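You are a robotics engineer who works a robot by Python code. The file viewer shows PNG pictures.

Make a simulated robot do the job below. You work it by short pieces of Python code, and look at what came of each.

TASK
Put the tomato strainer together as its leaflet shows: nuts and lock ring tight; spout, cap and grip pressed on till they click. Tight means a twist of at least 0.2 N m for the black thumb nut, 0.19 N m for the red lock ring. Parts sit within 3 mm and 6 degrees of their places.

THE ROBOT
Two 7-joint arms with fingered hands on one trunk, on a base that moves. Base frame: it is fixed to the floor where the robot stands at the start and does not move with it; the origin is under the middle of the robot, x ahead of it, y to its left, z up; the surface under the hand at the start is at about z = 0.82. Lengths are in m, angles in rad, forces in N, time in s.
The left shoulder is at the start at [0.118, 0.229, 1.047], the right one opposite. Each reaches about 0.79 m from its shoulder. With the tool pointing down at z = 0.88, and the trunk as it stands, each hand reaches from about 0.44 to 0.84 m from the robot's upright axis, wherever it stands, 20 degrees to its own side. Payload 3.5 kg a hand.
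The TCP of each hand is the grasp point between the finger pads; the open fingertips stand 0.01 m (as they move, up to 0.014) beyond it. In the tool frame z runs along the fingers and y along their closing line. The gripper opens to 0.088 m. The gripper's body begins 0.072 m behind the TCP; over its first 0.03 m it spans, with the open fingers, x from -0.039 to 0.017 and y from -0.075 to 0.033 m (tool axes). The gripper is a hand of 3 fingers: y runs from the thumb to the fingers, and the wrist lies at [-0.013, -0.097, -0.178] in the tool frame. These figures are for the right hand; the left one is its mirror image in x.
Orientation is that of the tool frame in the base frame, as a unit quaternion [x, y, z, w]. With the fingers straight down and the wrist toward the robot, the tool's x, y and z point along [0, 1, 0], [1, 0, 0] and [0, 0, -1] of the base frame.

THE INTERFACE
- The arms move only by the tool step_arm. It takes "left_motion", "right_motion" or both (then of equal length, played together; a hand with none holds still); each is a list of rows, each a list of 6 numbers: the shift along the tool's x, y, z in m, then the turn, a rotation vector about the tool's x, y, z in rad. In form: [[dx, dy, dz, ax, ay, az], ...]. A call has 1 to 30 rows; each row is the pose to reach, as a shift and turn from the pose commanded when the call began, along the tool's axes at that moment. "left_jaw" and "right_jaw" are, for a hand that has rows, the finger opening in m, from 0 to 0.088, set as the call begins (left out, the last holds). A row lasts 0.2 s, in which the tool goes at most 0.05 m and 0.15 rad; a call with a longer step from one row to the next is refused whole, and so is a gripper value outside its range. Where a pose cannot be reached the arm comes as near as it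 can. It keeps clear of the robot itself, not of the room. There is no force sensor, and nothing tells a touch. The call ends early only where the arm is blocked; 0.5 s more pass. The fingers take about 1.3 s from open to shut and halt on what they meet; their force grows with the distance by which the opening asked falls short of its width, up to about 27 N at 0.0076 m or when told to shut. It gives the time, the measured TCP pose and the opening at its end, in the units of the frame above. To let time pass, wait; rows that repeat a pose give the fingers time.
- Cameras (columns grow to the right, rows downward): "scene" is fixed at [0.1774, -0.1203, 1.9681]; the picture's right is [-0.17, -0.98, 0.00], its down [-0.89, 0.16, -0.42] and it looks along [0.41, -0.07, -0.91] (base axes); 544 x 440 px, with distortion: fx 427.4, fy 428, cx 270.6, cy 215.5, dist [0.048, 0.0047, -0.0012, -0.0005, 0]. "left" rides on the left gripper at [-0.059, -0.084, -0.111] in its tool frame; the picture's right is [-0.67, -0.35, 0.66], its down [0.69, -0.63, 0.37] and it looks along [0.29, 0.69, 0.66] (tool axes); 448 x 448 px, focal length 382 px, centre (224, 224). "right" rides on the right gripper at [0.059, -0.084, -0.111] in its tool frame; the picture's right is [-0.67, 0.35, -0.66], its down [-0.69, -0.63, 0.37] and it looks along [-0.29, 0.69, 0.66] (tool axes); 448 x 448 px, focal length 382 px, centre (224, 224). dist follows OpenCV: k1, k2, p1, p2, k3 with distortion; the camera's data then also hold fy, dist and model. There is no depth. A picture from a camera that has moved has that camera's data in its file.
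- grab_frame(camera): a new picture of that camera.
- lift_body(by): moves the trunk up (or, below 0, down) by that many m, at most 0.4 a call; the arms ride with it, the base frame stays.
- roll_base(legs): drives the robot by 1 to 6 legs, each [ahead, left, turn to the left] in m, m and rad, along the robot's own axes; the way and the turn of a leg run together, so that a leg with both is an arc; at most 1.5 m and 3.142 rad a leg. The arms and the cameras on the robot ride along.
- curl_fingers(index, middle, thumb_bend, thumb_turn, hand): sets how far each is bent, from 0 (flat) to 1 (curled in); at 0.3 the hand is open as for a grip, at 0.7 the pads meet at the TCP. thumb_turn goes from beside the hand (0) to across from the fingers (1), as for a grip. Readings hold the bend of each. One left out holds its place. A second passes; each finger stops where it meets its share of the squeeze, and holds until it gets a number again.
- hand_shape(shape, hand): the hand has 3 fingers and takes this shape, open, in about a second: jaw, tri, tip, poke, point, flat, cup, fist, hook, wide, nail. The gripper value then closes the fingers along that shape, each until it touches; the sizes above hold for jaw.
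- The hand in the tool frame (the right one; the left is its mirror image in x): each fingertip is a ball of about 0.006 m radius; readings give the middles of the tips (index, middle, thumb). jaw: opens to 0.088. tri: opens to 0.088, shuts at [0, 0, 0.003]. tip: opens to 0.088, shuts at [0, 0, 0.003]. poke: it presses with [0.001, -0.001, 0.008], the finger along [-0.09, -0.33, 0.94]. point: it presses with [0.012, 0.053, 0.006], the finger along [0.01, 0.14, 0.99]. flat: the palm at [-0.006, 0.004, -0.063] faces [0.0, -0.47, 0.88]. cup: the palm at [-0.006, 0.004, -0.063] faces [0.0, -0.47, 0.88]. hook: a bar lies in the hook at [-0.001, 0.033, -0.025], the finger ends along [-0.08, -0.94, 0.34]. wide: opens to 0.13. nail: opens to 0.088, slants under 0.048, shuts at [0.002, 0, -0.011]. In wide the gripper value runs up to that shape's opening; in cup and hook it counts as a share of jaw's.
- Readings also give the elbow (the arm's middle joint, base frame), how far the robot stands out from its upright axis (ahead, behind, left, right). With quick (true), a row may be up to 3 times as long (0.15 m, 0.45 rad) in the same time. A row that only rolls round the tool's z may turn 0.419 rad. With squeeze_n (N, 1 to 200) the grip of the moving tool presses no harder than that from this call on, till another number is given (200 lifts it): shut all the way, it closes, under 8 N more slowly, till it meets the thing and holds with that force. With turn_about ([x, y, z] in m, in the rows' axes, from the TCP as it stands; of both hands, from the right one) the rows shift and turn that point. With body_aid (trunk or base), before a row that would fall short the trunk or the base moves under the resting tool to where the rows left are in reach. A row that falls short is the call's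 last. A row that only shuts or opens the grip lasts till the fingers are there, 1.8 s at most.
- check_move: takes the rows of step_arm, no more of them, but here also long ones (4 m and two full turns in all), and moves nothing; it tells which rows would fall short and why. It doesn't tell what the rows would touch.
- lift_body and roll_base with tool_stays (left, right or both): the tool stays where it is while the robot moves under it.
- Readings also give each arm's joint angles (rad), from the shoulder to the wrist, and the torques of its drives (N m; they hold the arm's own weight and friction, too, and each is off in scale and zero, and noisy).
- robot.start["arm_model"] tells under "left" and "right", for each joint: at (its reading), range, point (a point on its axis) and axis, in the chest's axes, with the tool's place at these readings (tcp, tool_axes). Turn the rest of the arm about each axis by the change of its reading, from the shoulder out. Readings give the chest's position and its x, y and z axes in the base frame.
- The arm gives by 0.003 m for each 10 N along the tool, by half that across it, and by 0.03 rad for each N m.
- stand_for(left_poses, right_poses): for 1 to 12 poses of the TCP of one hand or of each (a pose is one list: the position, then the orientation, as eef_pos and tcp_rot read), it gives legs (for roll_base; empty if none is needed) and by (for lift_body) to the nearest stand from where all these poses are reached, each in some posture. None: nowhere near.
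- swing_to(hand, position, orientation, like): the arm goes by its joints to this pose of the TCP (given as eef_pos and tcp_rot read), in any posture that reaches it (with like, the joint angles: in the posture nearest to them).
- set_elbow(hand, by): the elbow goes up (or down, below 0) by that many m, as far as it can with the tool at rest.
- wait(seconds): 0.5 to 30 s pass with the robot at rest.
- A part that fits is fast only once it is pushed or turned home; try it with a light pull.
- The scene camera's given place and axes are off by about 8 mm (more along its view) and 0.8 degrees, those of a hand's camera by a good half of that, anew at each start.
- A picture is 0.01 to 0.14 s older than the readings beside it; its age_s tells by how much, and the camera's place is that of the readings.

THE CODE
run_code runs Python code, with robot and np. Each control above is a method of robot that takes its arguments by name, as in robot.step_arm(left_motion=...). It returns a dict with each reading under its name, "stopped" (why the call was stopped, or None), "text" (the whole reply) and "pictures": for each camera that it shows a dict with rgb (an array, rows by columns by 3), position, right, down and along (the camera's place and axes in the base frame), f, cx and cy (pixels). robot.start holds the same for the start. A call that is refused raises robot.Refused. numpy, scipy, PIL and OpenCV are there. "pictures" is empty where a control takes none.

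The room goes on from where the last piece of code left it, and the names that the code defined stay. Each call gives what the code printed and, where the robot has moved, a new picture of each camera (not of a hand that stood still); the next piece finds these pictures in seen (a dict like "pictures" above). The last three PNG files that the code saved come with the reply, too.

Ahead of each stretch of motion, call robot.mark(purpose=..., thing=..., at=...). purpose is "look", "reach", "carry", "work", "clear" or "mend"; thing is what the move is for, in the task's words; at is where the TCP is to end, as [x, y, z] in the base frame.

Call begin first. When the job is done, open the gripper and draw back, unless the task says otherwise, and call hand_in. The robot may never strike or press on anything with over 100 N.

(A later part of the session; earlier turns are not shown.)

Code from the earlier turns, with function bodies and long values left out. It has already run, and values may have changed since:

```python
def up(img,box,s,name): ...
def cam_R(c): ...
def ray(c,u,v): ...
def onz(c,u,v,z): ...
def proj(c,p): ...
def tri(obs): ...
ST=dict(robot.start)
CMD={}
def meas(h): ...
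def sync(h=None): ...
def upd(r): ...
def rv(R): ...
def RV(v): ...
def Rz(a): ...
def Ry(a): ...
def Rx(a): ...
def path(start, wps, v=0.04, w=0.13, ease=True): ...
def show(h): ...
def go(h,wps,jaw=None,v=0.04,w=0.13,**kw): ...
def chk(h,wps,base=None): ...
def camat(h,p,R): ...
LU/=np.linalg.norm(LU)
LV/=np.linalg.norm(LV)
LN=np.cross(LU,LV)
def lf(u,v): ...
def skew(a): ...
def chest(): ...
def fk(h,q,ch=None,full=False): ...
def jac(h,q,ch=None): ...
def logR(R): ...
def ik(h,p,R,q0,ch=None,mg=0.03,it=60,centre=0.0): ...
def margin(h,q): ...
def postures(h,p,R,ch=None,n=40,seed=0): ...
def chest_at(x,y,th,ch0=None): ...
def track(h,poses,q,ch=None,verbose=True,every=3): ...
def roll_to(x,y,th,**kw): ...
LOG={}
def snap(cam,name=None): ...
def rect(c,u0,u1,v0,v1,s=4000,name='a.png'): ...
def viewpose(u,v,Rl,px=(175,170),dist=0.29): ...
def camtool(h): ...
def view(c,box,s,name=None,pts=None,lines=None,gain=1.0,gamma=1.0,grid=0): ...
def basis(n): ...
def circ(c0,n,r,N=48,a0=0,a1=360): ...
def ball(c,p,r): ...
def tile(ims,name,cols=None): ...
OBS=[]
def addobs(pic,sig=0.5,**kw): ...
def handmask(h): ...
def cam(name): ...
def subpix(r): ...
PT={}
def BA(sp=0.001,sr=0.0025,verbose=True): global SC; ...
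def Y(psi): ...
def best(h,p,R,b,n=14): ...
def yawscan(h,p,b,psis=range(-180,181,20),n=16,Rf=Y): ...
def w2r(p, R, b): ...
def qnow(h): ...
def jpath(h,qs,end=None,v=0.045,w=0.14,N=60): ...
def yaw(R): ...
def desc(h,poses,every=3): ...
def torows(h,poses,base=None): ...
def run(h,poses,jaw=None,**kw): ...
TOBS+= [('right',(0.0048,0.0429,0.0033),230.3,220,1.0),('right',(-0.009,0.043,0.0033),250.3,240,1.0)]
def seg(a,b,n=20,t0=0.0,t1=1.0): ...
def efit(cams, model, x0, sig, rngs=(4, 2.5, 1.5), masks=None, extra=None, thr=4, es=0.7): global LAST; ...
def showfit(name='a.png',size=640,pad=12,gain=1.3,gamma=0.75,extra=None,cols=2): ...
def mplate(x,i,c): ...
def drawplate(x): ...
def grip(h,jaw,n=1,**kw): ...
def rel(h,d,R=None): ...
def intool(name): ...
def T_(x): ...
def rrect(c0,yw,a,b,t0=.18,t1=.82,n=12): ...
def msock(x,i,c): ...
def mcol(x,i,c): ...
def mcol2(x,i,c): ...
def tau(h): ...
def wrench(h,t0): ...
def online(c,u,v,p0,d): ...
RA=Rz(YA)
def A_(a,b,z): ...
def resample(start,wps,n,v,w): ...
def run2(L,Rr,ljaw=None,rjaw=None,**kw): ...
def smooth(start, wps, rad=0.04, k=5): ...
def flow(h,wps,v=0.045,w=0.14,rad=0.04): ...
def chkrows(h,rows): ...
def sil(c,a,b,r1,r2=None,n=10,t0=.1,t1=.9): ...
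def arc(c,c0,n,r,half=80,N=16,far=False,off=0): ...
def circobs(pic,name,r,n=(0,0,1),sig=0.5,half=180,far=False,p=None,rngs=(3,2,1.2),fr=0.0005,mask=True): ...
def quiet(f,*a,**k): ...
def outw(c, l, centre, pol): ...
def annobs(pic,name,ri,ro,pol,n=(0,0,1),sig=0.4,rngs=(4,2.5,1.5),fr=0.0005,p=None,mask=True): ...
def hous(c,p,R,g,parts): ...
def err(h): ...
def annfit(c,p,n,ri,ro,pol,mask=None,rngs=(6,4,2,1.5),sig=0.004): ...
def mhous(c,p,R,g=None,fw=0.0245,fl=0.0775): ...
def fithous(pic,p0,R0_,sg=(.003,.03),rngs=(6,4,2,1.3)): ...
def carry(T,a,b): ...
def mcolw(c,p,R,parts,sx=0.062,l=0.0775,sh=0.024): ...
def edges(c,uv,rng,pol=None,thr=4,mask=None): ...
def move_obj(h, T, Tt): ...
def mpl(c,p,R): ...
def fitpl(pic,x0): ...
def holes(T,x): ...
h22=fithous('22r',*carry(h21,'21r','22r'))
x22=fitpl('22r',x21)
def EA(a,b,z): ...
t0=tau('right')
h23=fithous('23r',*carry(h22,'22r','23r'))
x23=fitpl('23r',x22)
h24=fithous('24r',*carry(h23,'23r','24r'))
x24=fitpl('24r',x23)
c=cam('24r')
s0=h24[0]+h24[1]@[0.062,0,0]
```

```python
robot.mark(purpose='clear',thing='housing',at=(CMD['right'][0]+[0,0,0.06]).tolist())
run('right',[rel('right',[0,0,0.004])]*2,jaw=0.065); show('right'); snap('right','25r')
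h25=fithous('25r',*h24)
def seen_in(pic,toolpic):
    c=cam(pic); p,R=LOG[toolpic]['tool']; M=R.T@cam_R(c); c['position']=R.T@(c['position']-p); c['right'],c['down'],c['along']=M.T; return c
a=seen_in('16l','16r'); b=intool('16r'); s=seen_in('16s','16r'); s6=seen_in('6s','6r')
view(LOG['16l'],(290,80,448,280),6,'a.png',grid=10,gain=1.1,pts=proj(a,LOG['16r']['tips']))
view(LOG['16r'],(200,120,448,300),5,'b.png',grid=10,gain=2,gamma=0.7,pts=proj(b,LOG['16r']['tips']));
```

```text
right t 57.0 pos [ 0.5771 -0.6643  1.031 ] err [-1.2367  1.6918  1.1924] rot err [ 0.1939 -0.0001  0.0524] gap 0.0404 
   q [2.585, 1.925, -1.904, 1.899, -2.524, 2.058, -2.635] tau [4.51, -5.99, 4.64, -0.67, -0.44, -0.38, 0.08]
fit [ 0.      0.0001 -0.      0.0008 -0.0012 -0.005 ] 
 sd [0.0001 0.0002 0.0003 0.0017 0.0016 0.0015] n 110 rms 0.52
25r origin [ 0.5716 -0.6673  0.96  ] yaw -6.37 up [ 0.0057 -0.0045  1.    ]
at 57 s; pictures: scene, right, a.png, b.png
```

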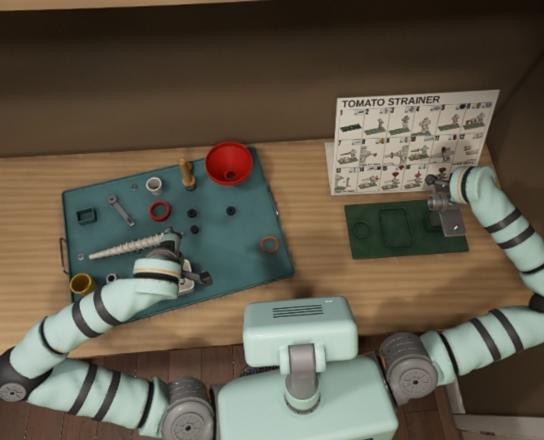

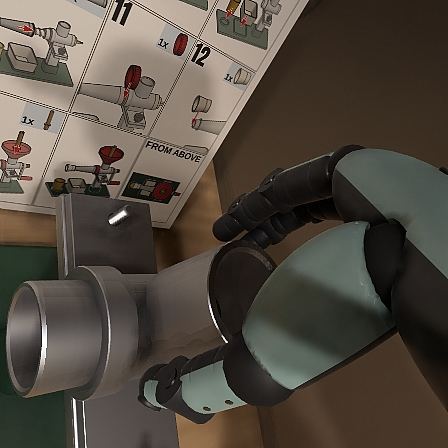

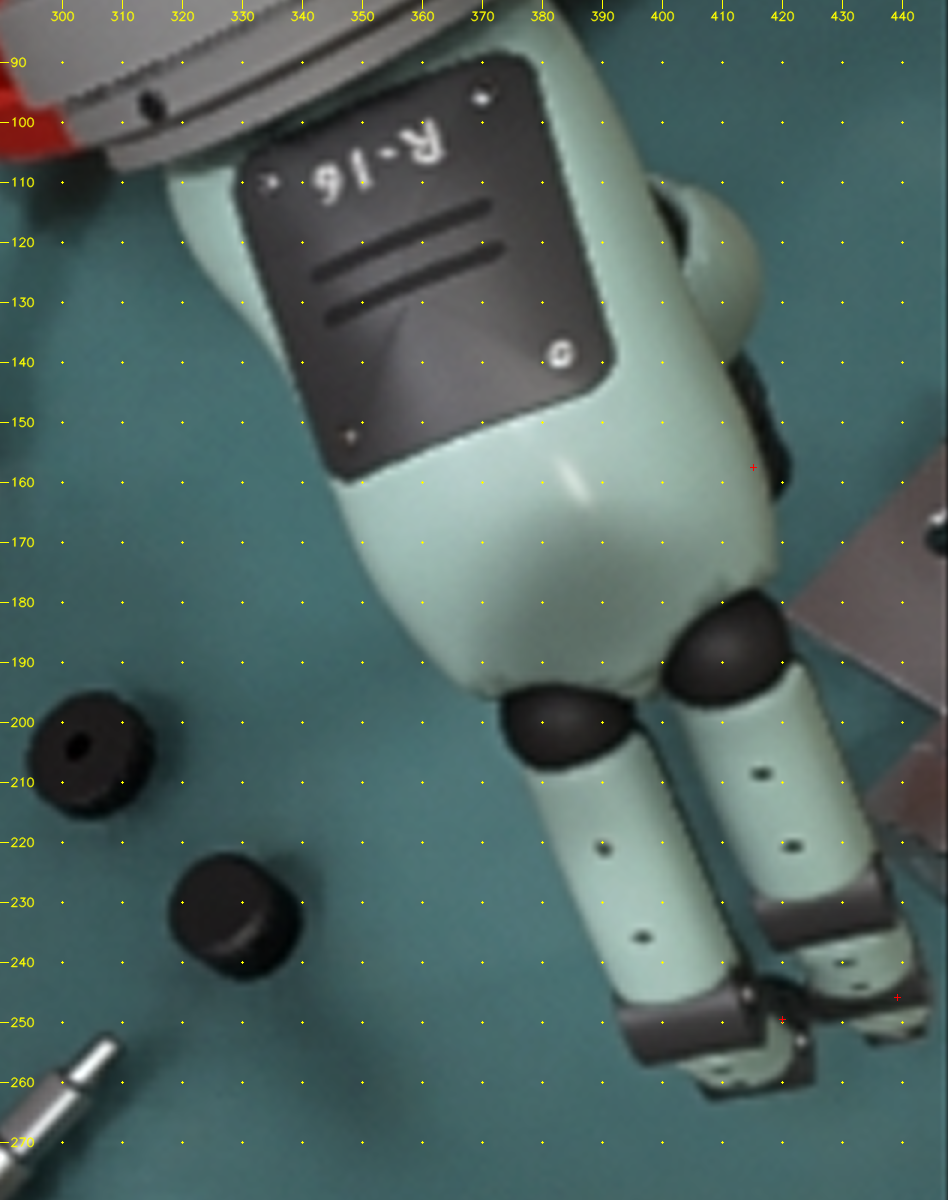

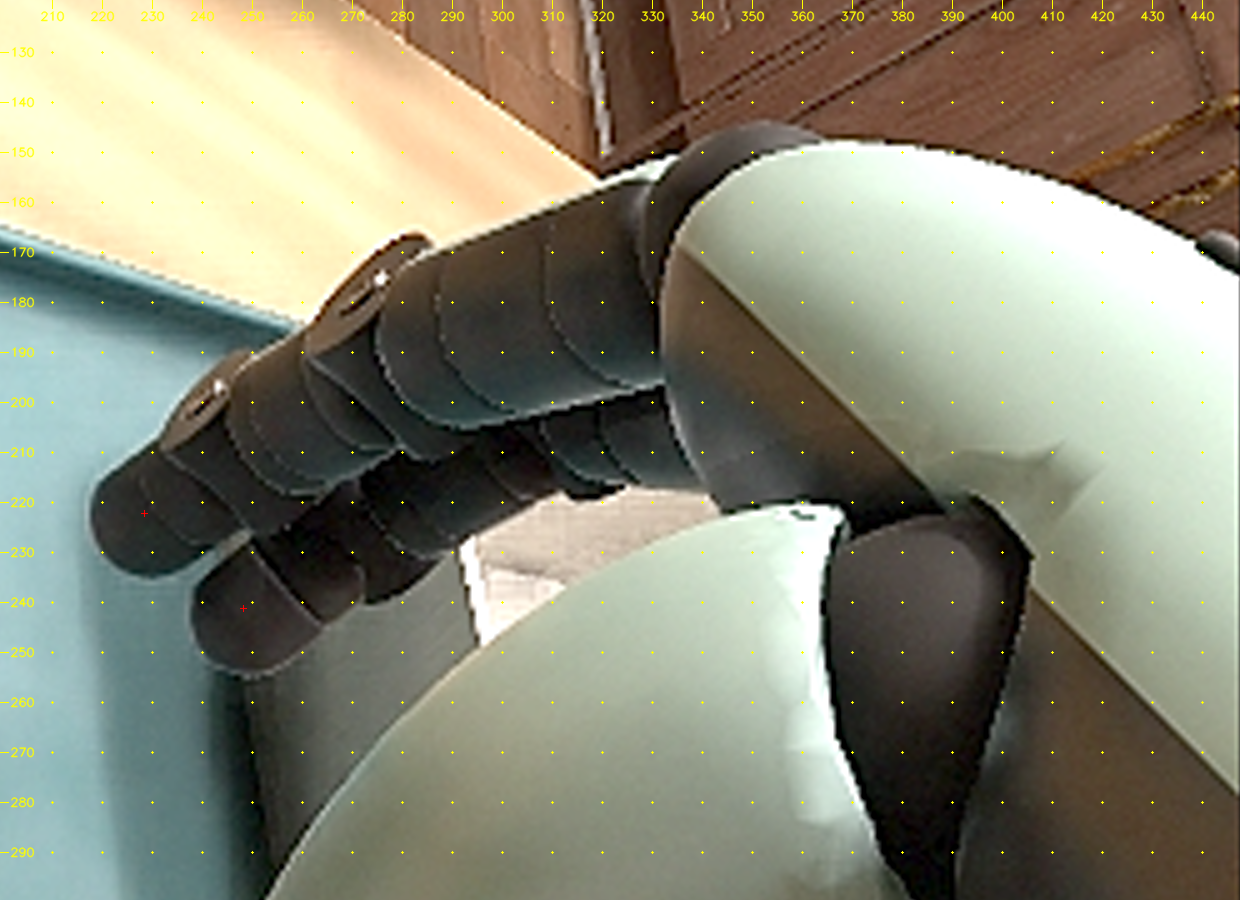

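```python
def onplane(c,u,v,p0,n):
    o,r=ray(c,u,v); return o+r*((np.array(p0)-o)@n)/(r@n)
print('iMCP',tri([(a,410.5,187.5),(b,353,168)]))
print('iPIP',tri([(a,426,227),(b,282,190)]))
print('iDIP',tri([(a,434,241),(b,250,208)]))
print('mPIP',tri([(a,404,246),(b,301,213)]))
print('mMCP',onplane(a,384,197,[0,0.025,0],np.array([0,1,0])))
print('thumb MCP',tri([(a,407,124),(b,262,358)]), 'IP',onplane(b,181,398,[0.003,0,0],np.array([1,0,0])),'CMC',onplane(b,345,265,[0.003,0,0],np.array([1,0,0])),onplane(b,262,358,[0.003,0,0],np.array([1,0,0])))
for uv in [(370,96),(334.5,110),(383,138.5),(348,152.5)]: print([onplane(a,*uv,[x_,0,0],np.array([1,0,0])) for x_ in ([0.005] if uv[0]>360 else [-0.025])])
# flange ring seen in 16l
for uv in [(283,83),(387,46)]: print('flange edge',onplane(a,*uv,[-0.013,-0.06,-0.128],np.array([0,0.6,0.8])))
view(LOG['6s'],(10,100,100,215),9,'a.png',grid=10,pts=proj(s6,np.array([[0,0,0],[-0.013,-0.097,-0.178],[0.059,-0.084,-0.111]])))
view(LOG['10s'],(330,95,460,215),8,'b.png',grid=10,pts=proj(seen_in('10s','10r'),np.array([[0,0,0],[-0.013,-0.097,-0.178],[0.059,-0.084,-0.111]])));
```

```text
iMCP (array([ 0.0083,  0.0241, -0.0668]), [0.00012048724249995645, 0.00012048724249995558])
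iPIP (array([ 0.0066,  0.0391, -0.0319]), [0.0005488383851627468, 0.0005488383851627595])
iDIP (array([ 0.0056,  0.0422, -0.0109]), [0.00024857722907403496, 0.00024857722907404206])
mPIP (array([-0.0113,  0.0477, -0.0257]), [0.0007595232947900968, 0.0007595232947900883])
mMCP [-0.0095  0.025  -0.0653]
thumb MCP (array([ 0.0082, -0.0401, -0.0503]), [0.0015009236054106712, 0.001500923605410655]) IP [ 0.003  -0.0457 -0.0187] CMC [ 0.003  -0.0137 -0.066 ] [ 0.003  -0.0373 -0.0463]
[array([ 0.005 , -0.0207, -0.1145])]
[array([-0.025 , -0.0354, -0.1005])]
[array([ 0.005 ,  0.0033, -0.0999])]
[array([-0.025 , -0.0086, -0.0828])]
flange edge [-0.0281 -0.0126 -0.1636]
flange edge [ 0.0435  0.0611 -0.2188]
at 57 s; pictures: a.png, b.png
```

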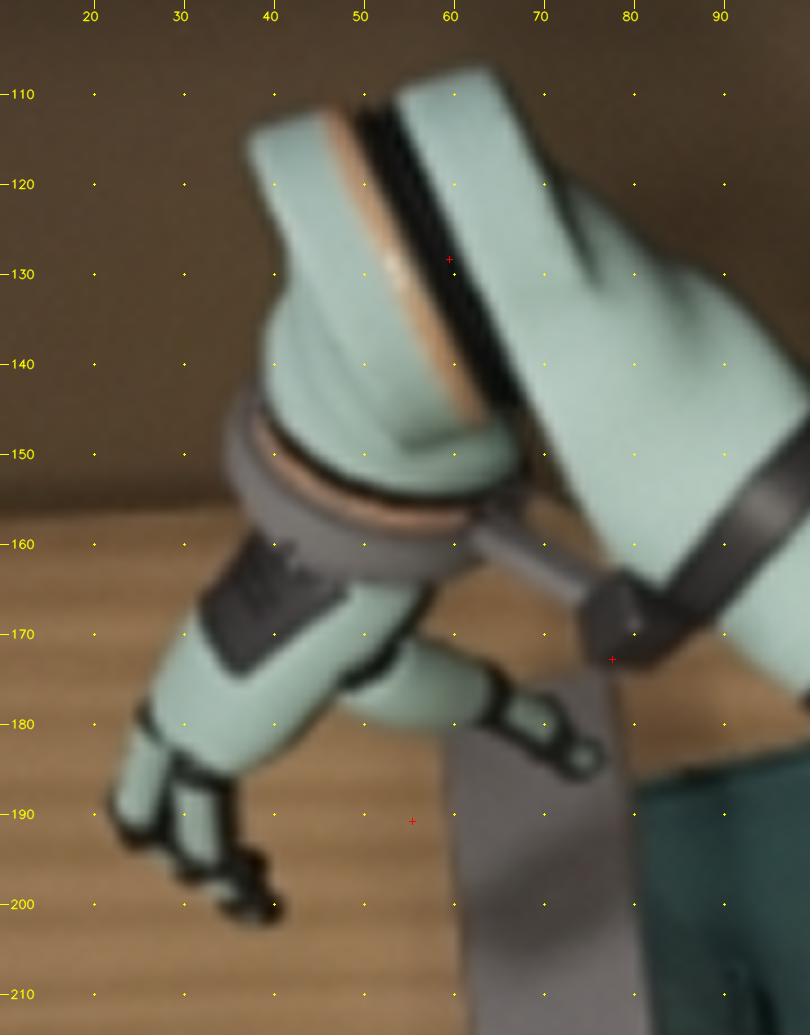

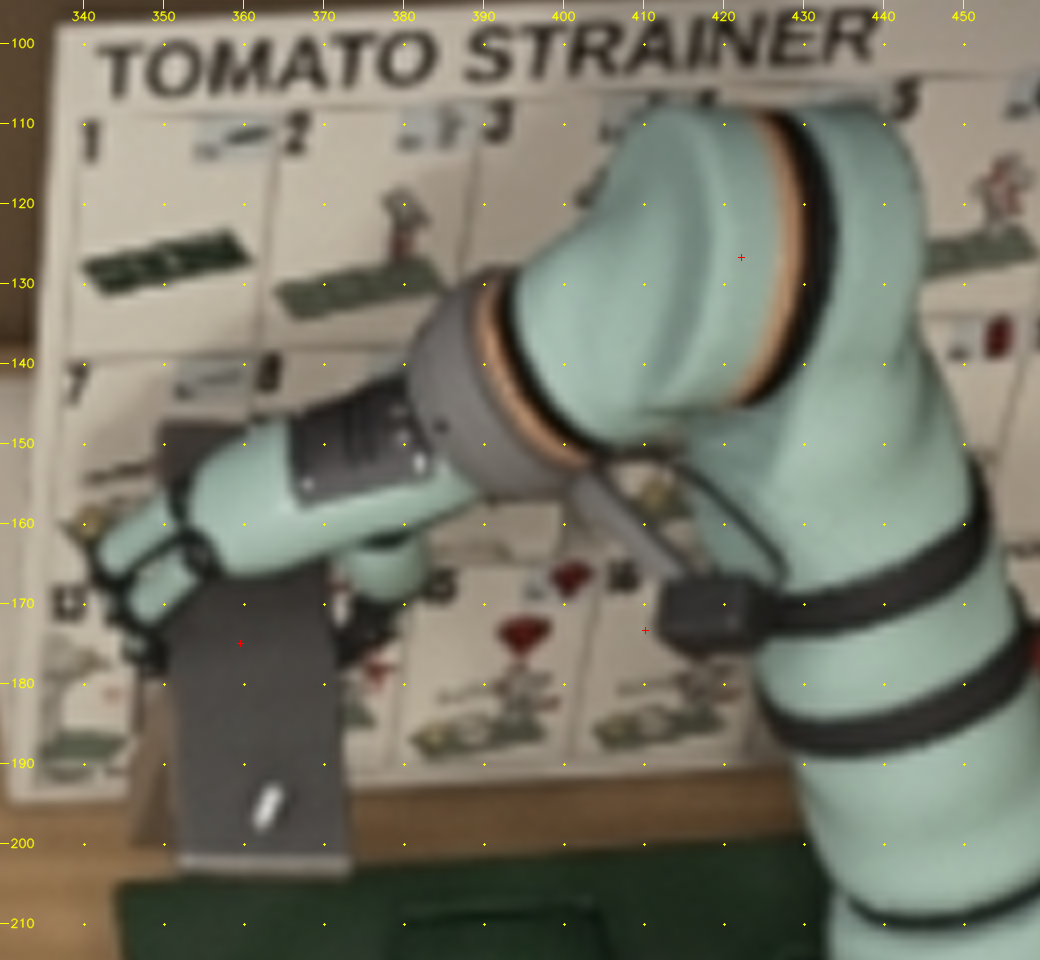

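```python
S=cam('4s'); TZ=0.8255
def tall(c,top,bot):
    b=onz(c,*bot,TZ); q,e=online(c,*top,b,[0,0,1]); return b,q[2].round(4),round(e,4)
print('screen',tall(S,(110.8,277.8),(127,290.8))); print('cup',tall(S,(80.3,282.7),(89.3,289)));print('grip',tall(cam('0s'),(98.7,311.8),(106,316)))
print('screen top',tri([(S,110.8,277.8),(cam('0l'),176.5,323)]),'bottom',onz(cam('0l'),253,343,TZ))
print('hopper',tri([(S,228.5,162.5),(cam('10l'),227,128),(cam('1l'),156,163)]),tall(S,(228.5,162.5),(231.5,178)))
print('crank pin top',tri([(cam('5r'),239.6,12),(cam('15l'),195.7,287.4)]),'base',tri([(cam('5r'),228,26),(cam('15l'),209,293)]))
print('bushing',tri([(S,186.8,165.5),(cam('10l'),190.5,194.5)]))
print('auger tail',tri([(S,88.6,256.7),(cam('6l'),426.5,141.5),(cam('15r'),404,405)]))
for uv in [(134,174.2),(200,159),(68,255),(200,298),(275,220)]: print('rim',onz(S,*uv,0.835))
tile([view(LOG['6l'],(380,150,448,260),6,gain=1.3,gamma=0.8,grid=10),view(LOG['0l'],(165,295,285,375),6,gain=1.5,gamma=0.8,grid=10)],'a.png')
view(LOG['15r'],(255,380,430,448),7,'b.png',gain=1.5,gamma=0.8,grid=10)
view(LOG['10l'],(170,70,300,215),7,'c.png',gain=1.3,gamma=0.8,grid=10);
```

```text
screen (array([0.5412, 0.2126, 0.8255]), np.float64(0.953), np.float64(0.0002))
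cup (array([0.5655, 0.3124, 0.8255]), np.float64(0.8866), np.float64(0.0009))
grip (array([0.4831, 0.2697, 0.8255]), np.float64(0.8782), np.float64(0.0003))
screen top (array([0.5403, 0.2118, 0.9554]), [0.00020907024274504656, 0.00020907024274515273]) bottom [0.5414 0.2142 0.8255]
hopper (array([ 0.8372, -0.1209,  0.9186]), [0.002697984403729818, 0.0013804238412214091, 0.0038656210632426954]) (array([ 0.8375, -0.119 ,  0.8255]), np.float64(0.9165), np.float64(0.0006))
crank pin top (array([0.7404, 0.1913, 0.8654]), [0.00046598314744409106, 0.0004659831474443459]) base (array([0.744 , 0.1959, 0.8319]), [0.00034503153611283797, 0.00034503153611252827])
bushing (array([0.8954, 0.0099, 0.8436]), [0.0004736420734892239, 0.0004736420734891932])
auger tail (array([0.6518, 0.3052, 0.8456]), [0.0007159742090275743, 0.001518276715612819, 0.0013809110049603402])
rim [0.8997 0.1719 0.835 ]
rim [ 0.917  -0.0324  0.835 ]
rim [0.6717 0.3656 0.835 ]
rim [0.4815 0.0183 0.835 ]
rim [ 0.6698 -0.2236  0.835 ]
at 57 s; pictures: a.png, b.png, c.png
```

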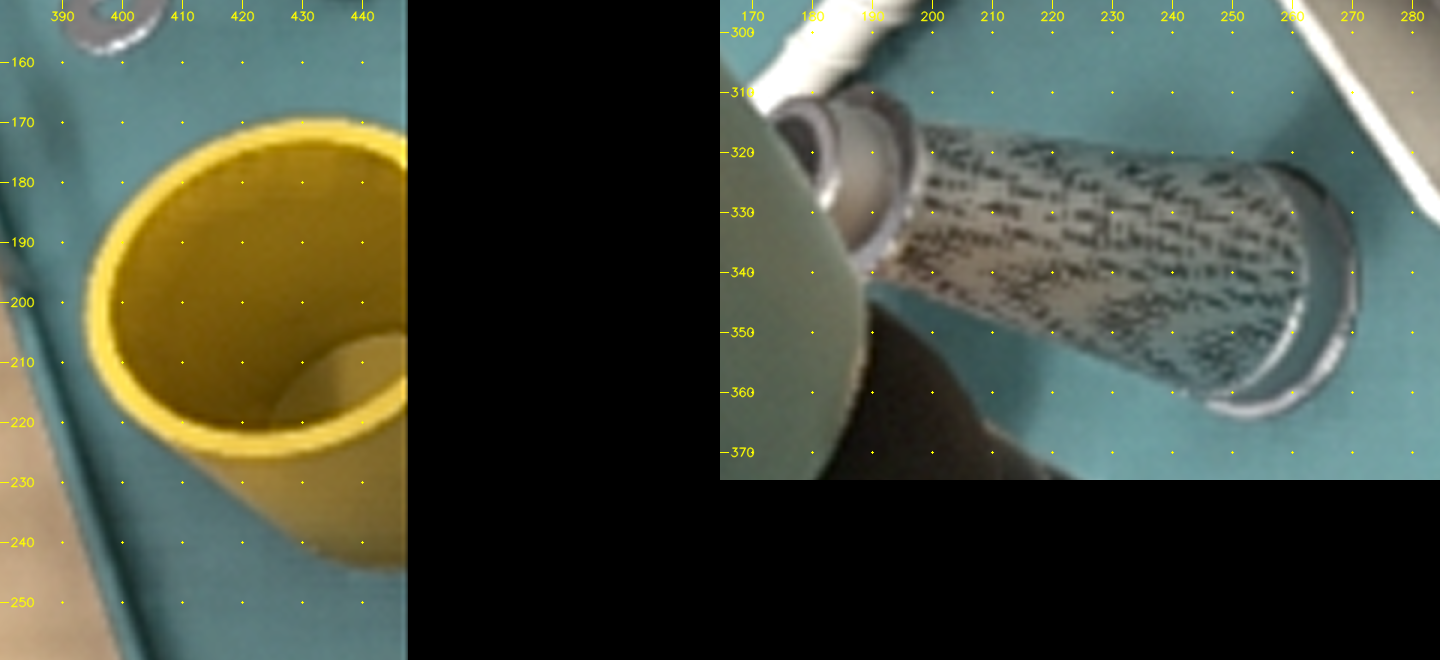

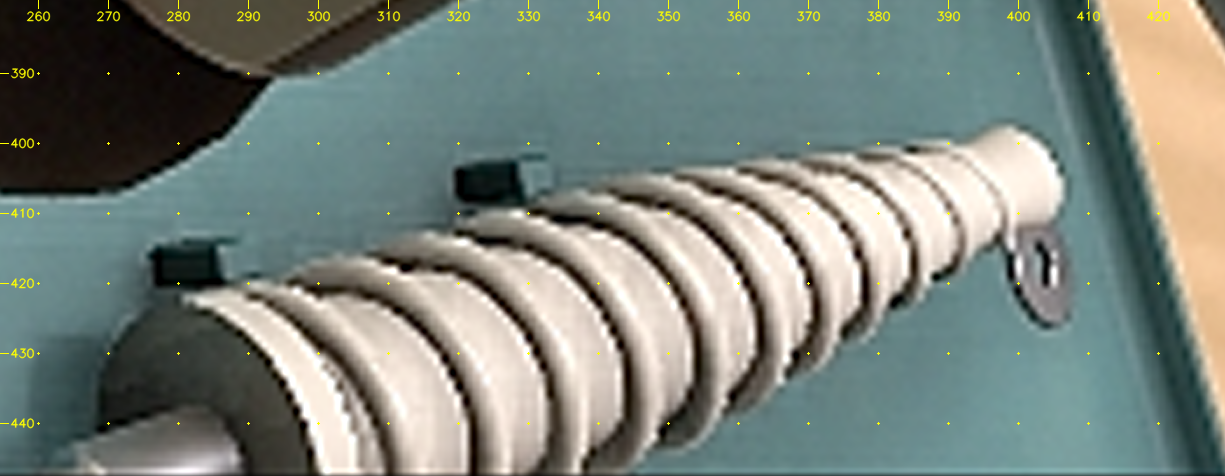

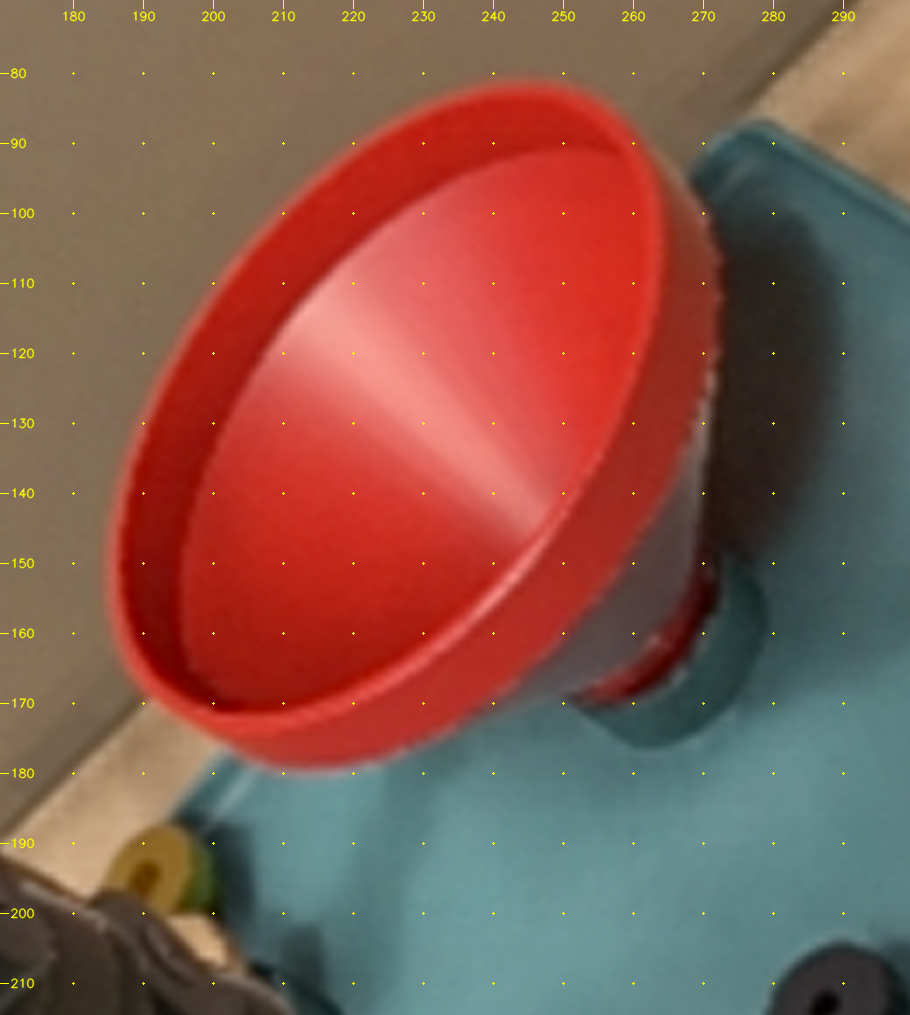

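```python
def sd_cone(P_,a,b,r1,r2):
    a=np.array(a,float);b=np.array(b,float); L=np.linalg.norm(b-a); ax=(b-a)/L; s=(P_-a)@ax; rho=np.linalg.norm(P_-a-s[:,None]*ax,axis=1); Q=np.c_[s,rho]
    def ds(A,B):
        A=np.array(A);B=np.array(B); t=np.clip((Q-A)@(B-A)/((B-A)@(B-A)+1e-12),0,1); return np.linalg.norm(Q-A-t[:,None]*(B-A),axis=1)
    d=np.minimum(np.minimum(ds((0,0),(0,r1)),ds((0,r1),(L,r2))),ds((L,r2),(L,0))); ins=(s>0)&(s<L)&(rho<r1+(r2-r1)*s/L); return np.where(ins,-d,d)
def sd_box(P_,c0,R,hs):
    q=np.abs((P_-np.array(c0))@R)-np.array(hs); return np.linalg.norm(np.maximum(q,0),axis=1)+np.minimum(q.max(1),0)
def vcyl(x,y,r,top,r2=None,z0=0.82): return ('c',(x,y,z0),(x,y,top),r,r if r2 is None else r2)
RT=Rz(5.5); RW=Rz(-6.7)
ENV=dict(table=('b',(0.68,-0.13,0.80),RW,(0.33,0.77,0.022)),tray=('b',(0.69,0.07,0.82),RT,(0.215,0.297,0.0055)),
 backwall=('b',(1.075,-0.13,1.2),RW,(0.1,1.2,1.2)),rightwall=('b',(0.55,-1.005,1.2),RW,(0.55,0.1,1.2)),leftcab=('b',(0.6,0.76,1.2),RW,(0.6,0.1,1.2)),
 leaflet=('b',np.array([0.723,-0.406,0.826])+LU*0.21+LV*0.148,np.c_[LU,LV,LN],(0.21,0.15,0.003)),
 rimfar=('b',(0.909,0.09,0.826),RT,(0.003,0.297,0.011)),rimleft=('b',(0.67,0.367,0.826),RT,(0.215,0.003,0.011)),rimright=('b',(0.72,-0.221,0.826),RT,(0.215,0.003,0.011)),rimnear=('b',(0.478,0.05,0.826),RT,(0.003,0.297,0.011)),
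 handleR=('b',(0.72,-0.228,0.84),RT,(0.055,0.008,0.025)),handleL=('b',(0.665,0.372,0.84),RT,(0.055,0.008,0.025)),holder=('b',(0.784,0.316,0.83),RT,(0.023,0.028,0.022)),
 pusher=vcyl(0.831,0.008,0.0095,0.975),pushcollar=vcyl(0.831,0.008,0.019,0.872),hopper=vcyl(0.8375,-0.12,0.02,0.903,0.065,0.85),hoprim=vcyl(0.8375,-0.12,0.065,0.918,z0=0.9),hopstem=vcyl(0.8375,-0.12,0.022,0.85),
 spout=vcyl(0.837,0.1094,0.016,0.867,0.021),ring=vcyl(0.7596,0.105,0.0297,0.846),cap=vcyl(0.684,0.012,0.011,0.843),nutA=vcyl(0.7236,-0.0996,0.0125,0.842),nutB=vcyl(0.7363,0.0136,0.0125,0.842),
 bushing=vcyl(0.8954,0.01,0.012,0.844),screen=vcyl(0.541,0.2125,0.025,0.955,0.012),cup=vcyl(0.565,0.312,0.022,0.888,0.026),grip=vcyl(0.483,0.27,0.011,0.879),
 tub=('b',(0.545,0.097,0.85),RT,(0.042,0.061,0.026)),auger=('c',(0.6715,0.088,0.846),(0.652,0.305,0.846),0.018,0.008),shaft=('c',(0.675,0.042,0.846),(0.6715,0.088,0.846),0.005,0.005),
 crank=('c',(0.8225,0.24,0.83),(0.737,0.19,0.83),0.007,0.007),crankhub=vcyl(0.8225,0.24,0.013,0.843),crankpin=vcyl(0.742,0.193,0.004,0.866),
 base=('b',A_(0,0.078,0.82),RA,(0.085,0.165,0.01)),socket=('b',A_(0,0,0.84),RA,(0.023,0.028,0.028)),post=('b',A_(0,0,0.9),RA,(0.015,0.02,0.045)))
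HO=np.array([0.572,-0.6685,0.959]); AXZ=HO[2]+0.033
def H_(a,b,z): return HO+RA@np.array([a,b,z],float)
def setH():
    ENV.update(plate=('b',H_(0,0,-0.009),RA,(0.078,0.025,0.009)),barrel=('c',H_(0,-0.051,0.033),H_(0,0.061,0.033),0.022,0.021),collar=('c',H_(0,0.0286,0.033),H_(0,0.040,0.033),0.0254,0.0254),inlet=('c',H_(0,0,0.033),H_(0,0,0.09),0.0217,0.0217),neck=('b',H_(0,0,0.008),RA,(0.012,0.025,0.008)))
setH()
def twolink(A,T,l1,l2,sg):
    d=T-A; D=min(np.linalg.norm(d),l1+l2-1e-5); u=d/np.linalg.norm(d); a=(l1*l1-l2*l2+D*D)/(2*D); n=np.array([0,sg,0.])-u*u[1]*sg; n/=np.linalg.norm(n); return A+a*u+np.sqrt(max(l1*l1-a*a,0))*n
def handsph(h,gap=0.03,tips=None):
    s=1 if h=='right' else -1; y=gap/2+0.006
    T=np.array([[0.005,y,0.003],[-0.009,y,0.003],[0,-y,0.002]]) if tips is None else np.array(tips)*[s,1,1]
    S_=[]
    def cap(n,a,b,r1,r2,k=5):
        for t in np.linspace(0,1,k): S_.append((n,np.array(a)*(1-t)+np.array(b)*t,r1*(1-t)+r2*t))
    for n,M,t,l1,l2 in (('index',np.array([0.0083,0.024,-0.067]),T[0],0.039,0.0345),('middle',np.array([-0.012,0.027,-0.067]),T[1],0.043,0.036)):
        J=twolink(M,t,l1,l2,1); cap(n,M,J,0.010,0.0085); cap(n+'tip',J,t,0.0085,0.0062)
    C=np.array([0.003,-0.012,-0.072]); J=twolink(C,T[2],0.036,0.05,-1); cap('thumb',C,J,0.014,0.012); cap('thumbtip',J,T[2],0.0105,0.0065,6)
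    for x_ in (0.007,-0.011): cap('palm',(x_,0.018,-0.074),(x_-0.008,-0.04,-0.108),0.013,0.016,6)
    ax=np.array([0,0.6,0.8]); W=np.array([-0.013,-0.097,-0.178]); a,b,_=basis(ax)
    for t in np.linspace(0,2*np.pi,12,endpoint=False): S_.append(('flange',W+ax*0.066+0.027*(np.cos(t)*a+np.sin(t)*b),0.011))
    cap('wrist',W+ax*0.04,W,0.038,0.05,3); cap('cam',(0.066,-0.094,-0.12),(0.066,-0.094,-0.12),0.017,0.017,1); cap('stalk',(0.062,-0.094,-0.122),W+ax*0.06+[0.03,0,0],0.007,0.007,4)
    return [x[0] for x in S_],np.array([x[1]*[s,1,1] for x in S_]),np.array([x[2] for x in S_])
def armsph(h,q,ch=None):
    pts=fk(h,q,ch,True)[2]; P_=np.vstack([seg(pts[1],pts[3],6),seg(pts[3],pts[5],7)]); return ['upper']*6+['fore']*7,P_,np.r_[[0.055]*6,np.linspace(0.055,0.048,7)]
def clear(h,poses,gap=0.03,tips=None,skip=(),qs=None,ch=None,thr=0.012,extra=None,quiet_=False):
    N,Pt,r=handsph(h,gap,tips)
    if extra is not None: N=N+['held']*len(extra[0]); Pt=np.vstack([Pt,extra[0]]); r=np.r_[r,extra[1]]
    W=[];RR=[];NN=[]
    for i,(p,R) in enumerate(poses):
        W.append(Pt@R.T+p); RR.append(r); NN+=[(i,n) for n in N]
        if qs is not None: n2,p2,r2=armsph(h,qs[i],ch); W.append(p2); RR.append(r2); NN+=[(i,n) for n in n2]
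    W=np.vstack(W); RR=np.concatenate(RR); out=[]
    for k,e in ENV.items():
        if k in skip: continue
        d=(sd_cone(W,*e[1:]) if e[0]=='c' else sd_box(W,*e[1:]))-RR; j=d.argmin(); out.append((round(d[j]*1000,1),k,)+NN[j])
    out.sort()
    if not quiet_: print('clear:',[(float(o[0]),)+o[1:] for o in out if o[0]<thr*1000] or 'all > %g mm (%s)'%(thr*1000,out[0]))
    return out
W1=np.array([0.862,0.177,0.8265]); W2=np.array([0.6673,0.3367,0.8265]); A2=(0.11,0.035,0.45); ch=chest_at(*A2)
for W,ps in ((W1,(0,15,30,45)),(W2,(-6,10,25,40))):
    for psi in ps:
        T=(W+[0,0,0.01],Y(psi)); q,e=ik('right',*T,[2,0.8,-1.3,1.2,-2.2,1.4,-2.4],ch,centre=0.3); print(psi,q.round(2),round(e,4),end=' '); clear('right',[T],0.034,qs=[q],ch=ch,thr=0.03,skip=('tray','table'))
for s in (-1,1):
    for psi in (-125,-110,-96,-80,-65,-50,-35):
        T=(H_(s*0.062,0,0.012),Y(psi)); print(s,psi,end=' '); clear('right',[T],0.034,skip=('plate',))
```

```text
0 [ 2.01  0.82 -1.83  1.17 -2.17  1.24 -2.09] 0.0 clear: [(2.6, 'rimfar', 0, 'middletip')]
15 [ 1.97  0.9  -1.78  1.23 -2.1   1.07 -2.3 ] 0.0 clear: [(0.7, 'rimfar', 0, 'middletip')]
30 [ 1.93  0.95 -1.73  1.23 -1.94  0.92 -2.61] 0.0001 clear: [(0.6, 'rimfar', 0, 'middletip'), (22.0, 'spout', 0, 'thumbtip')]
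45 [ 1.98  0.96 -1.86  1.2  -1.57  0.72 -2.97] 0.0053 clear: [(2.1, 'rimfar', 0, 'middletip'), (14.6, 'spout', 0, 'thumbtip')]
-6 [ 2.22  0.34 -1.89  1.22 -2.15  1.58 -1.68] 0.0 clear: [(10.9, 'handleL', 0, 'thumbtip'), (15.2, 'rimleft', 0, 'thumbtip'), (28.3, 'auger', 0, 'thumbtip')]
10 [ 2.2   0.45 -1.86  1.37 -2.2   1.4  -1.77] 0.0 clear: [(9.7, 'handleL', 0, 'index'), (13.3, 'rimleft', 0, 'indextip'), (20.9, 'auger', 0, 'thumbtip')]
25 [ 2.16  0.54 -1.82  1.46 -2.22  1.23 -1.92] 0.0001 clear: [(1.2, 'handleL', 0, 'index'), (7.2, 'rimleft', 0, 'indextip'), (13.5, 'auger', 0, 'thumbtip')]
40 [ 2.12  0.62 -1.78  1.5  -2.18  1.06 -2.12] 0.0 clear: [(-5.9, 'handleL', 0, 'index'), (2.3, 'rimleft', 0, 'indextip'), (6.5, 'auger', 0, 'thumbtip')]
-1 -125 clear: [(11.7, 'collar', 0, 'thumbtip')]
-1 -110 clear: all > 12 mm ((np.float64(19.4), 'collar', 0, 'thumbtip'))
-1 -96 clear: all > 12 mm ((np.float64(21.7), 'inlet', 0, 'palm'))
-1 -80 clear: all > 12 mm ((np.float64(16.5), 'barrel', 0, 'index'))
-1 -65 clear: [(9.2, 'barrel', 0, 'index')]
-1 -50 clear: [(3.4, 'barrel', 0, 'index'), (7.6, 'inlet', 0, 'index')]
-1 -35 clear: [(-0.3, 'barrel', 0, 'index'), (0.4, 'inlet', 0, 'index')]
1 -125 clear: [(2.6, 'barrel', 0, 'middle'), (10.2, 'inlet', 0, 'palm')]
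1 -110 clear: [(11.9, 'barrel', 0, 'middle')]
1 -96 clear: all > 12 mm ((np.float64(13.8), 'inlet', 0, 'palm'))
1 -80 clear: all > 12 mm ((np.float64(12.7), 'inlet', 0, 'palm'))
1 -65 clear: [(10.0, 'inlet', 0, 'palm')]
1 -50 clear: [(6.8, 'collar', 0, 'thumbtip'), (9.0, 'inlet', 0, 'palm'), (10.4, 'barrel', 0, 'thumbtip')]
1 -35 clear: [(2.6, 'inlet', 0, 'thumb'), (4.8, 'collar', 0, 'thumb'), (5.2, 'barrel', 0, 'thumbtip')]
at 57 s; pictures: none, as the robot has not moved
```

```python
robot.mark(purpose='clear',thing='housing',at=(CMD['right'][0]+[0,0,0.065]).tolist())
go('right',[rel('right',[0,0,0.065])],v=0.03); snap('right','26r')
robot.mark(purpose='reach',thing='washer',at=[0.862,0.177,0.86])
roll_to(*A2)
r=upd(robot.hand_shape(shape='nail',hand='right')); print(ST['right_fingertips'],ST['right_finger_gap'],ST['right_bend']); show('right')
snap('scene','27s'); snap('left','27l'); snap('right','27r')
Rg=Y(-12); rows=flow('right',[(np.array([0.78,0.09,1.06]),Y(-14)),(W1+[-0.012,0,0.10],Rg),(W1+[-0.004,0,0.04],Rg)])
qs,es=track('right',rows,qnow('right')); clear('right',rows,0.05,qs=qs,thr=0.04); chkrows('right',rows)
view(LOG['26r'],(0,150,260,448),4,'a.png',grid=20,gain=1.3,gamma=0.8);
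```

```text
right t 58.7 pos [ 0.5772 -0.6671  1.0952] err [-1.1367 -1.1082  0.3924] rot err [ 0.1939 -0.0001  0.0524] gap 0.0645 
   q [2.649, 1.841, -1.808, 1.742, -2.602, 2.26, -2.868] tau [4.82, -6.79, 4.13, -0.66, -0.41, -0.37, 0.1]
base [0.1109, 0.0361, 0.452] stands [0.531, 0.253, 0.531, 0.577] t 61.0
[[-0.0003, 0.0489, 0.0018], [-0.0068, -0.0029, -0.0388], [0.0, -0.0501, 0.0007]] 0.0877 [0.3, 0.91, 0.33, 0.98]
right t 61.9 pos [ 0.7609 -0.192   1.0945] err [0.2 0.  0. ] rot err [0. 0. 0.] gap 0.0877 
   q [2.649, 1.841, -1.808, 1.744, -2.601, 2.26, -2.866] tau [4.67, -7.21, 4.26, -0.57, -0.4, -0.36, 0.06]
0 [ 0.7623 -0.1688  1.0917] [ 2.56  1.79 -1.73  1.76 -2.57  2.25 -2.8 ] err 0.0000 elbow [ 0.5  -0.34  1.16]
3 [ 0.771  -0.0421  1.0762] [ 2.49  1.5  -1.74  1.73 -2.4   2.09 -2.48] err 0.0000 elbow [ 0.54 -0.27  1.19]
6 [0.7828 0.0827 1.0546] [ 2.44  1.16 -1.77  1.53 -2.26  1.91 -2.27] err 0.0000 elbow [ 0.57 -0.17  1.21]
9 [0.8315 0.154  0.9618] [ 2.25  0.9  -1.82  1.27 -2.19  1.64 -2.13] err 0.0000 elbow [ 0.6  -0.09  1.16]
12 [0.858  0.177  0.8665] [ 2.08  0.75 -1.87  1.11 -2.16  1.43 -2.01] err 0.0000 elbow [ 0.61 -0.05  1.11]
clear: [(21.6, 'rimfar', 12, 'indextip'), (31.8, 'tray', 12, 'indextip'), (35.3, 'table', 12, 'indextip')]
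right 13 rows: every row is in reach
at 62 s; pictures: scene, right, left, a.png
```

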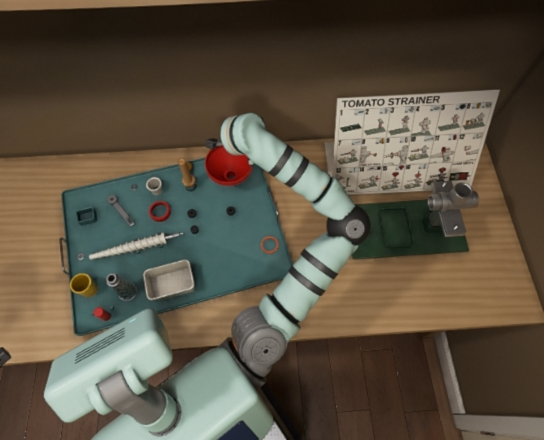

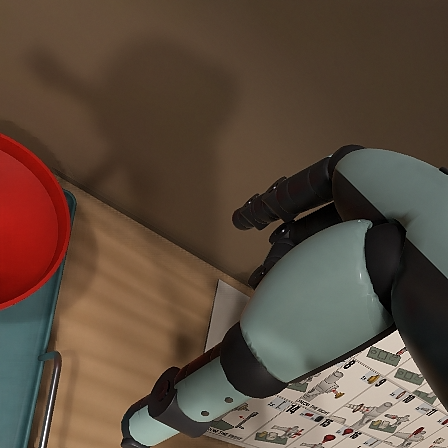

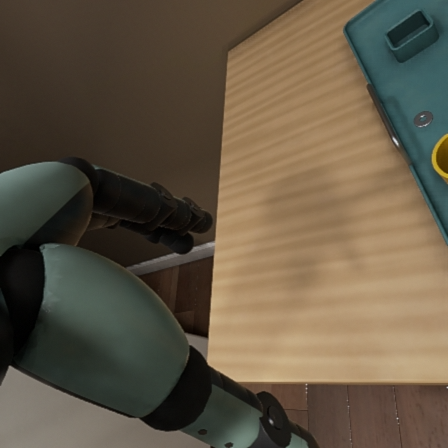

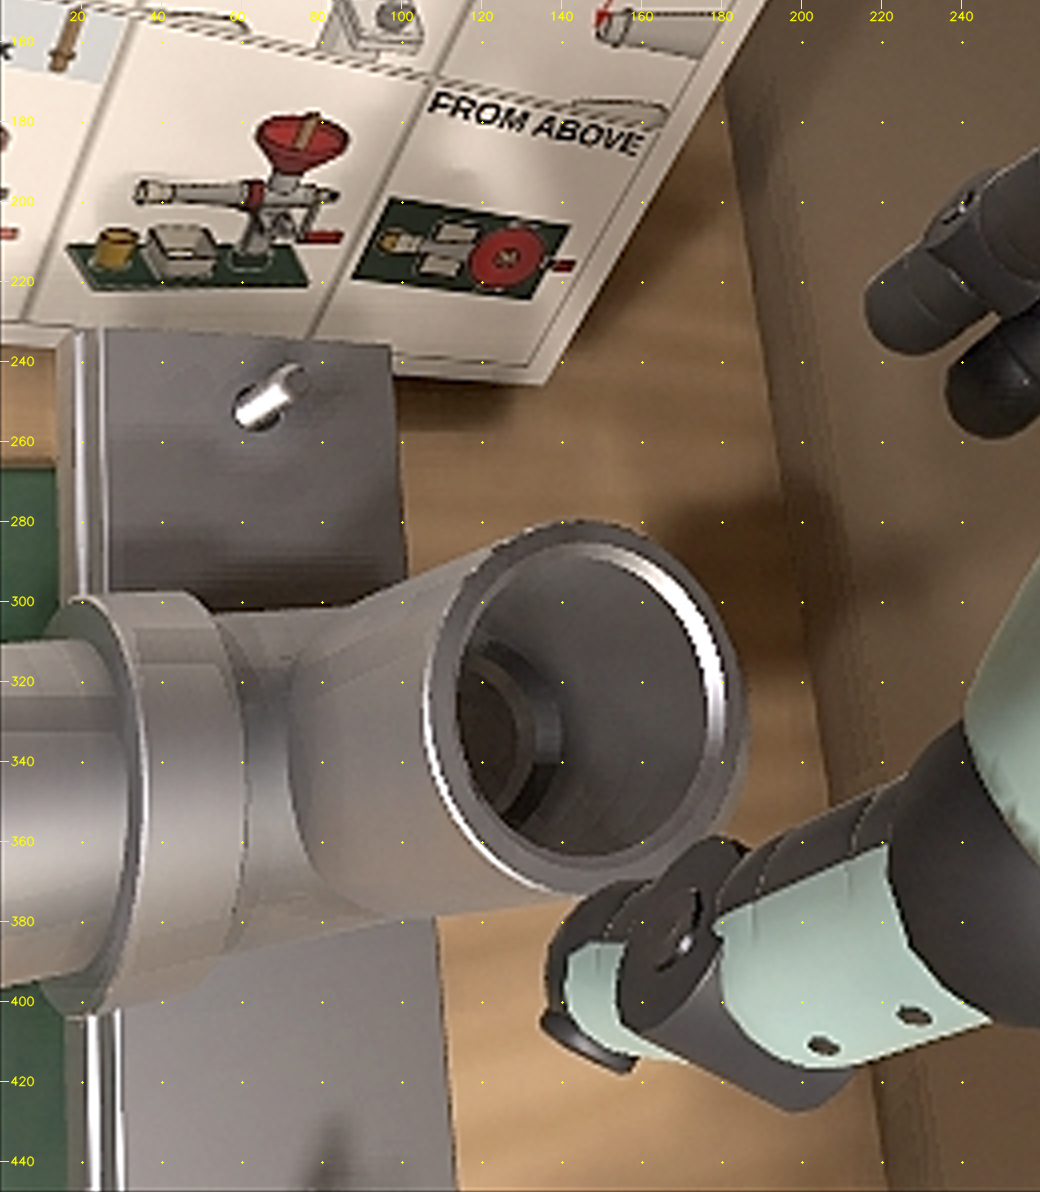

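```python
run('right',rows,jaw=0.029); show('right'); print(ST['right_fingertips'],ST['right_bend']); snap('right','28r')
c=cam('28r'); view(c,(100,190,300,400),6,'a.png',grid=10,gain=1.3,gamma=0.8,lines=[proj(c,circ(W1,[0,0,1],0.009))]+[(ball(intool('28r'),t,0.006),1) for t in c['tips']]);
```

```text
right t 65.5 pos [0.8607 0.177  0.8675] err [2.7 0.  1. ] rot err [ 0.1443 -0.1782 -0.018 ] gap 0.0296 
   q [1.955, 0.782, -1.6, 1.112, -2.416, 1.59, -2.112] tau [12.59, 5.95, 4.1, -0.7, -0.44, -0.28, 0.06]
[[0.0012, 0.0207, -0.0108], [-0.0075, -0.0027, -0.0387], [0.0011, -0.021, -0.0122]] [0.67, 0.93, 0.49, 1.0]
at 66 s; pictures: scene, right, a.png
```

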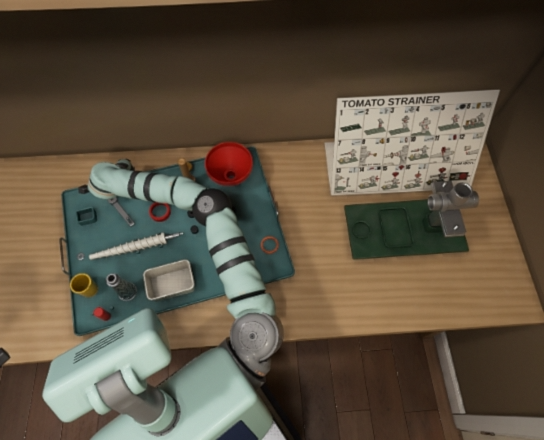

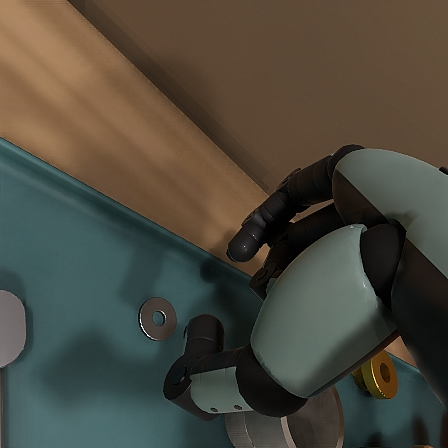

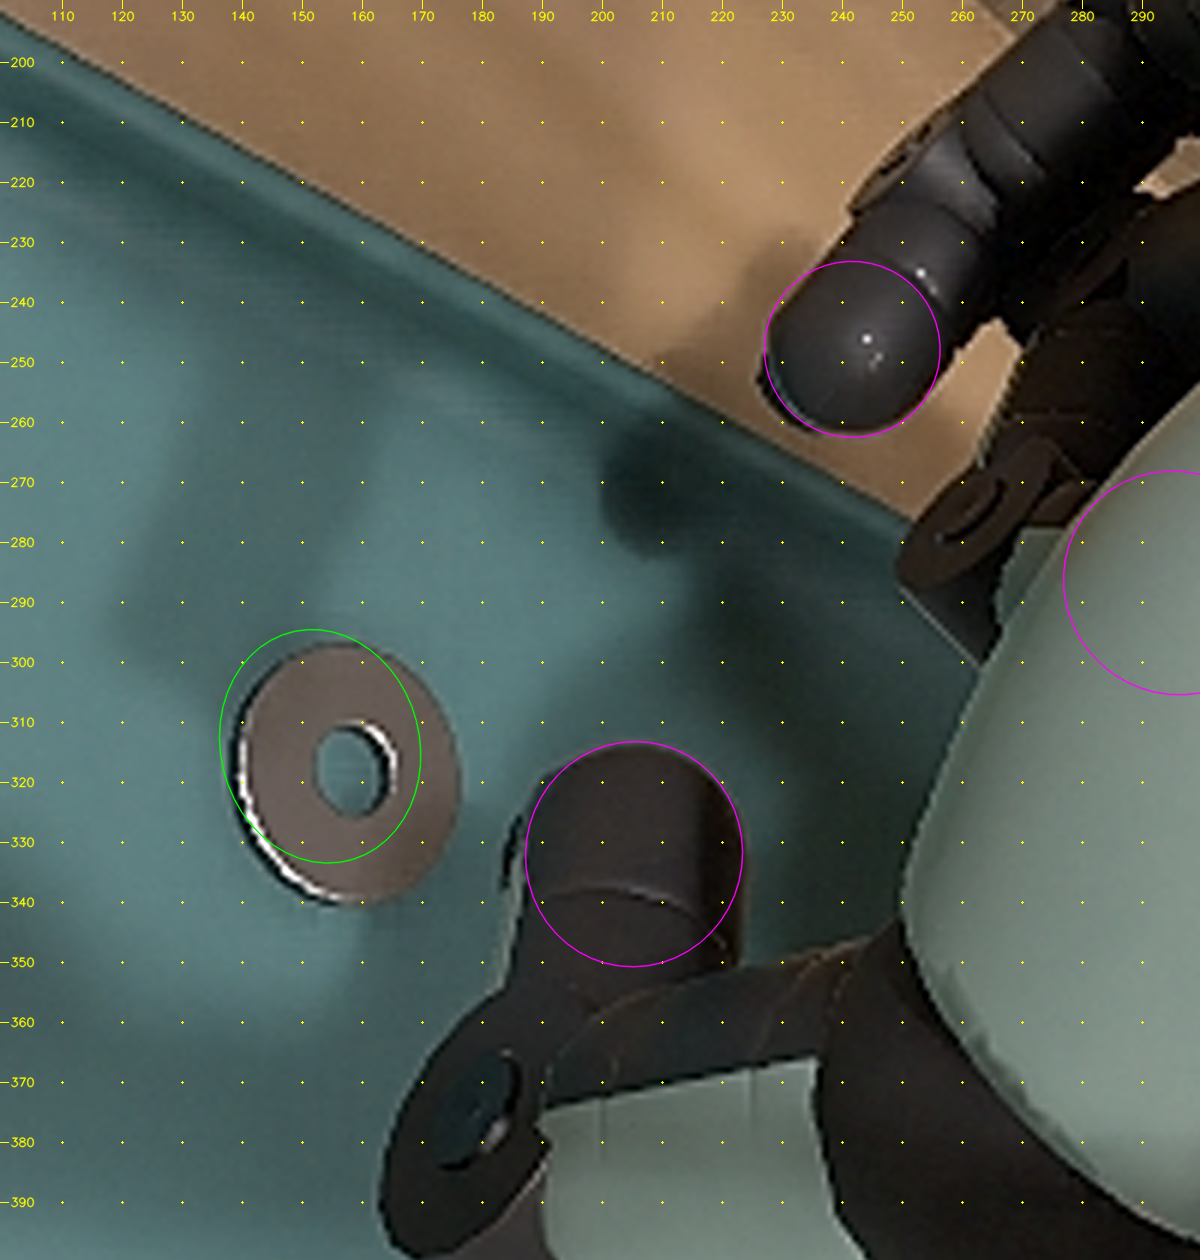

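```python
def wfit(pic,p,ro=0.0098,ri=0.0034,rngs=(4,2.5,1.5),fr=0.0006,name=None,half=100):
    c=cam(pic); a,b,_=basis(p-c['position'])
    def m(x,i,c):
        q=p+x[0]*a+x[1]*b; return [arc(c,q,[0,0,1],x[2],half,24,far=True),arc(c,q-[0,0,0.0016],[0,0,1],x[2],60,14),arc(c,q,[0,0,1],x[3],70,10)]
    x=efit([c],m,[0,0,ro,ri],[.003,.003,fr,fr],rngs=rngs); q=p+x[0]*a+x[1]*b; uv=proj(c,q); print(q,uv)
    if name: OBS[:]=[o for o in OBS if o[:2]!=(pic,name)]; OBS.append((pic,name,uv[0],uv[1],0.4))
    return q
q=wfit('28r',onz(cam('28r'),158.7,318,0.827),name='w1'); showfit('a.png')
addobs('28r',0.7,bush=(385,373.5)); addobs('10l',0.7,bush=(190.7,194.5)); addobs('4s',0.7,bush=(186.8,165.5)); addobs('27l',0.6,w2=(424,118.3))
TOBS+=[('right',(0.0012,0.0207,-0.0108),241.3,247.6,1.0),('right',(0.0011,-0.021,-0.0122),205.3,332,1.0)]
BA(verbose=False); print(PT['w1'],PT['w2'],PT['bush'],PT['gasket'],LOG['28r']['tool_ba'][0]-LOG['28r']['tool'][0])
tile([view(LOG['28r'],(345,340,415,410),8,grid=10,gain=1.3,gamma=0.8),view(LOG['27l'],(390,85,460,155),8,grid=10,gain=1.3,gamma=0.8)],'b.png')
```

```text
fit [ 0.     -0.0003  0.0097  0.0037] 
 sd [0.0001 0.0001 0.0001 0.0001] n 52 rms 0.40
[0.8612 0.1737 0.8272] [159.4119 317.7388]
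cost 91.5 dof 320
left dt [-4.4  6.8  2.2] +- [0.7 0.8 0.7] dr [0.36 0.27 0.12] +- [0.13 0.13 0.12]
right dt [-0.2  0.7 -1.9] +- [0.5 0.5 0.5] dr [ 0.11 -0.09  0.53] +- [0.11 0.11 0.1 ]
scene dt [-1.2 -3.3 10.8] +- [3.5 3.1 2.2] dr [ 0.34  0.47 -0.53] +- [0.12 0.18 0.08]
[0.8604 0.175  0.8285] [0.6672 0.336  0.8266] [0.8936 0.0092 0.8451] [ 0.6002 -0.1936  0.83  ] [-0.0001  0.0005 -0.0002]
at 66 s; pictures: a.png, b.png
```

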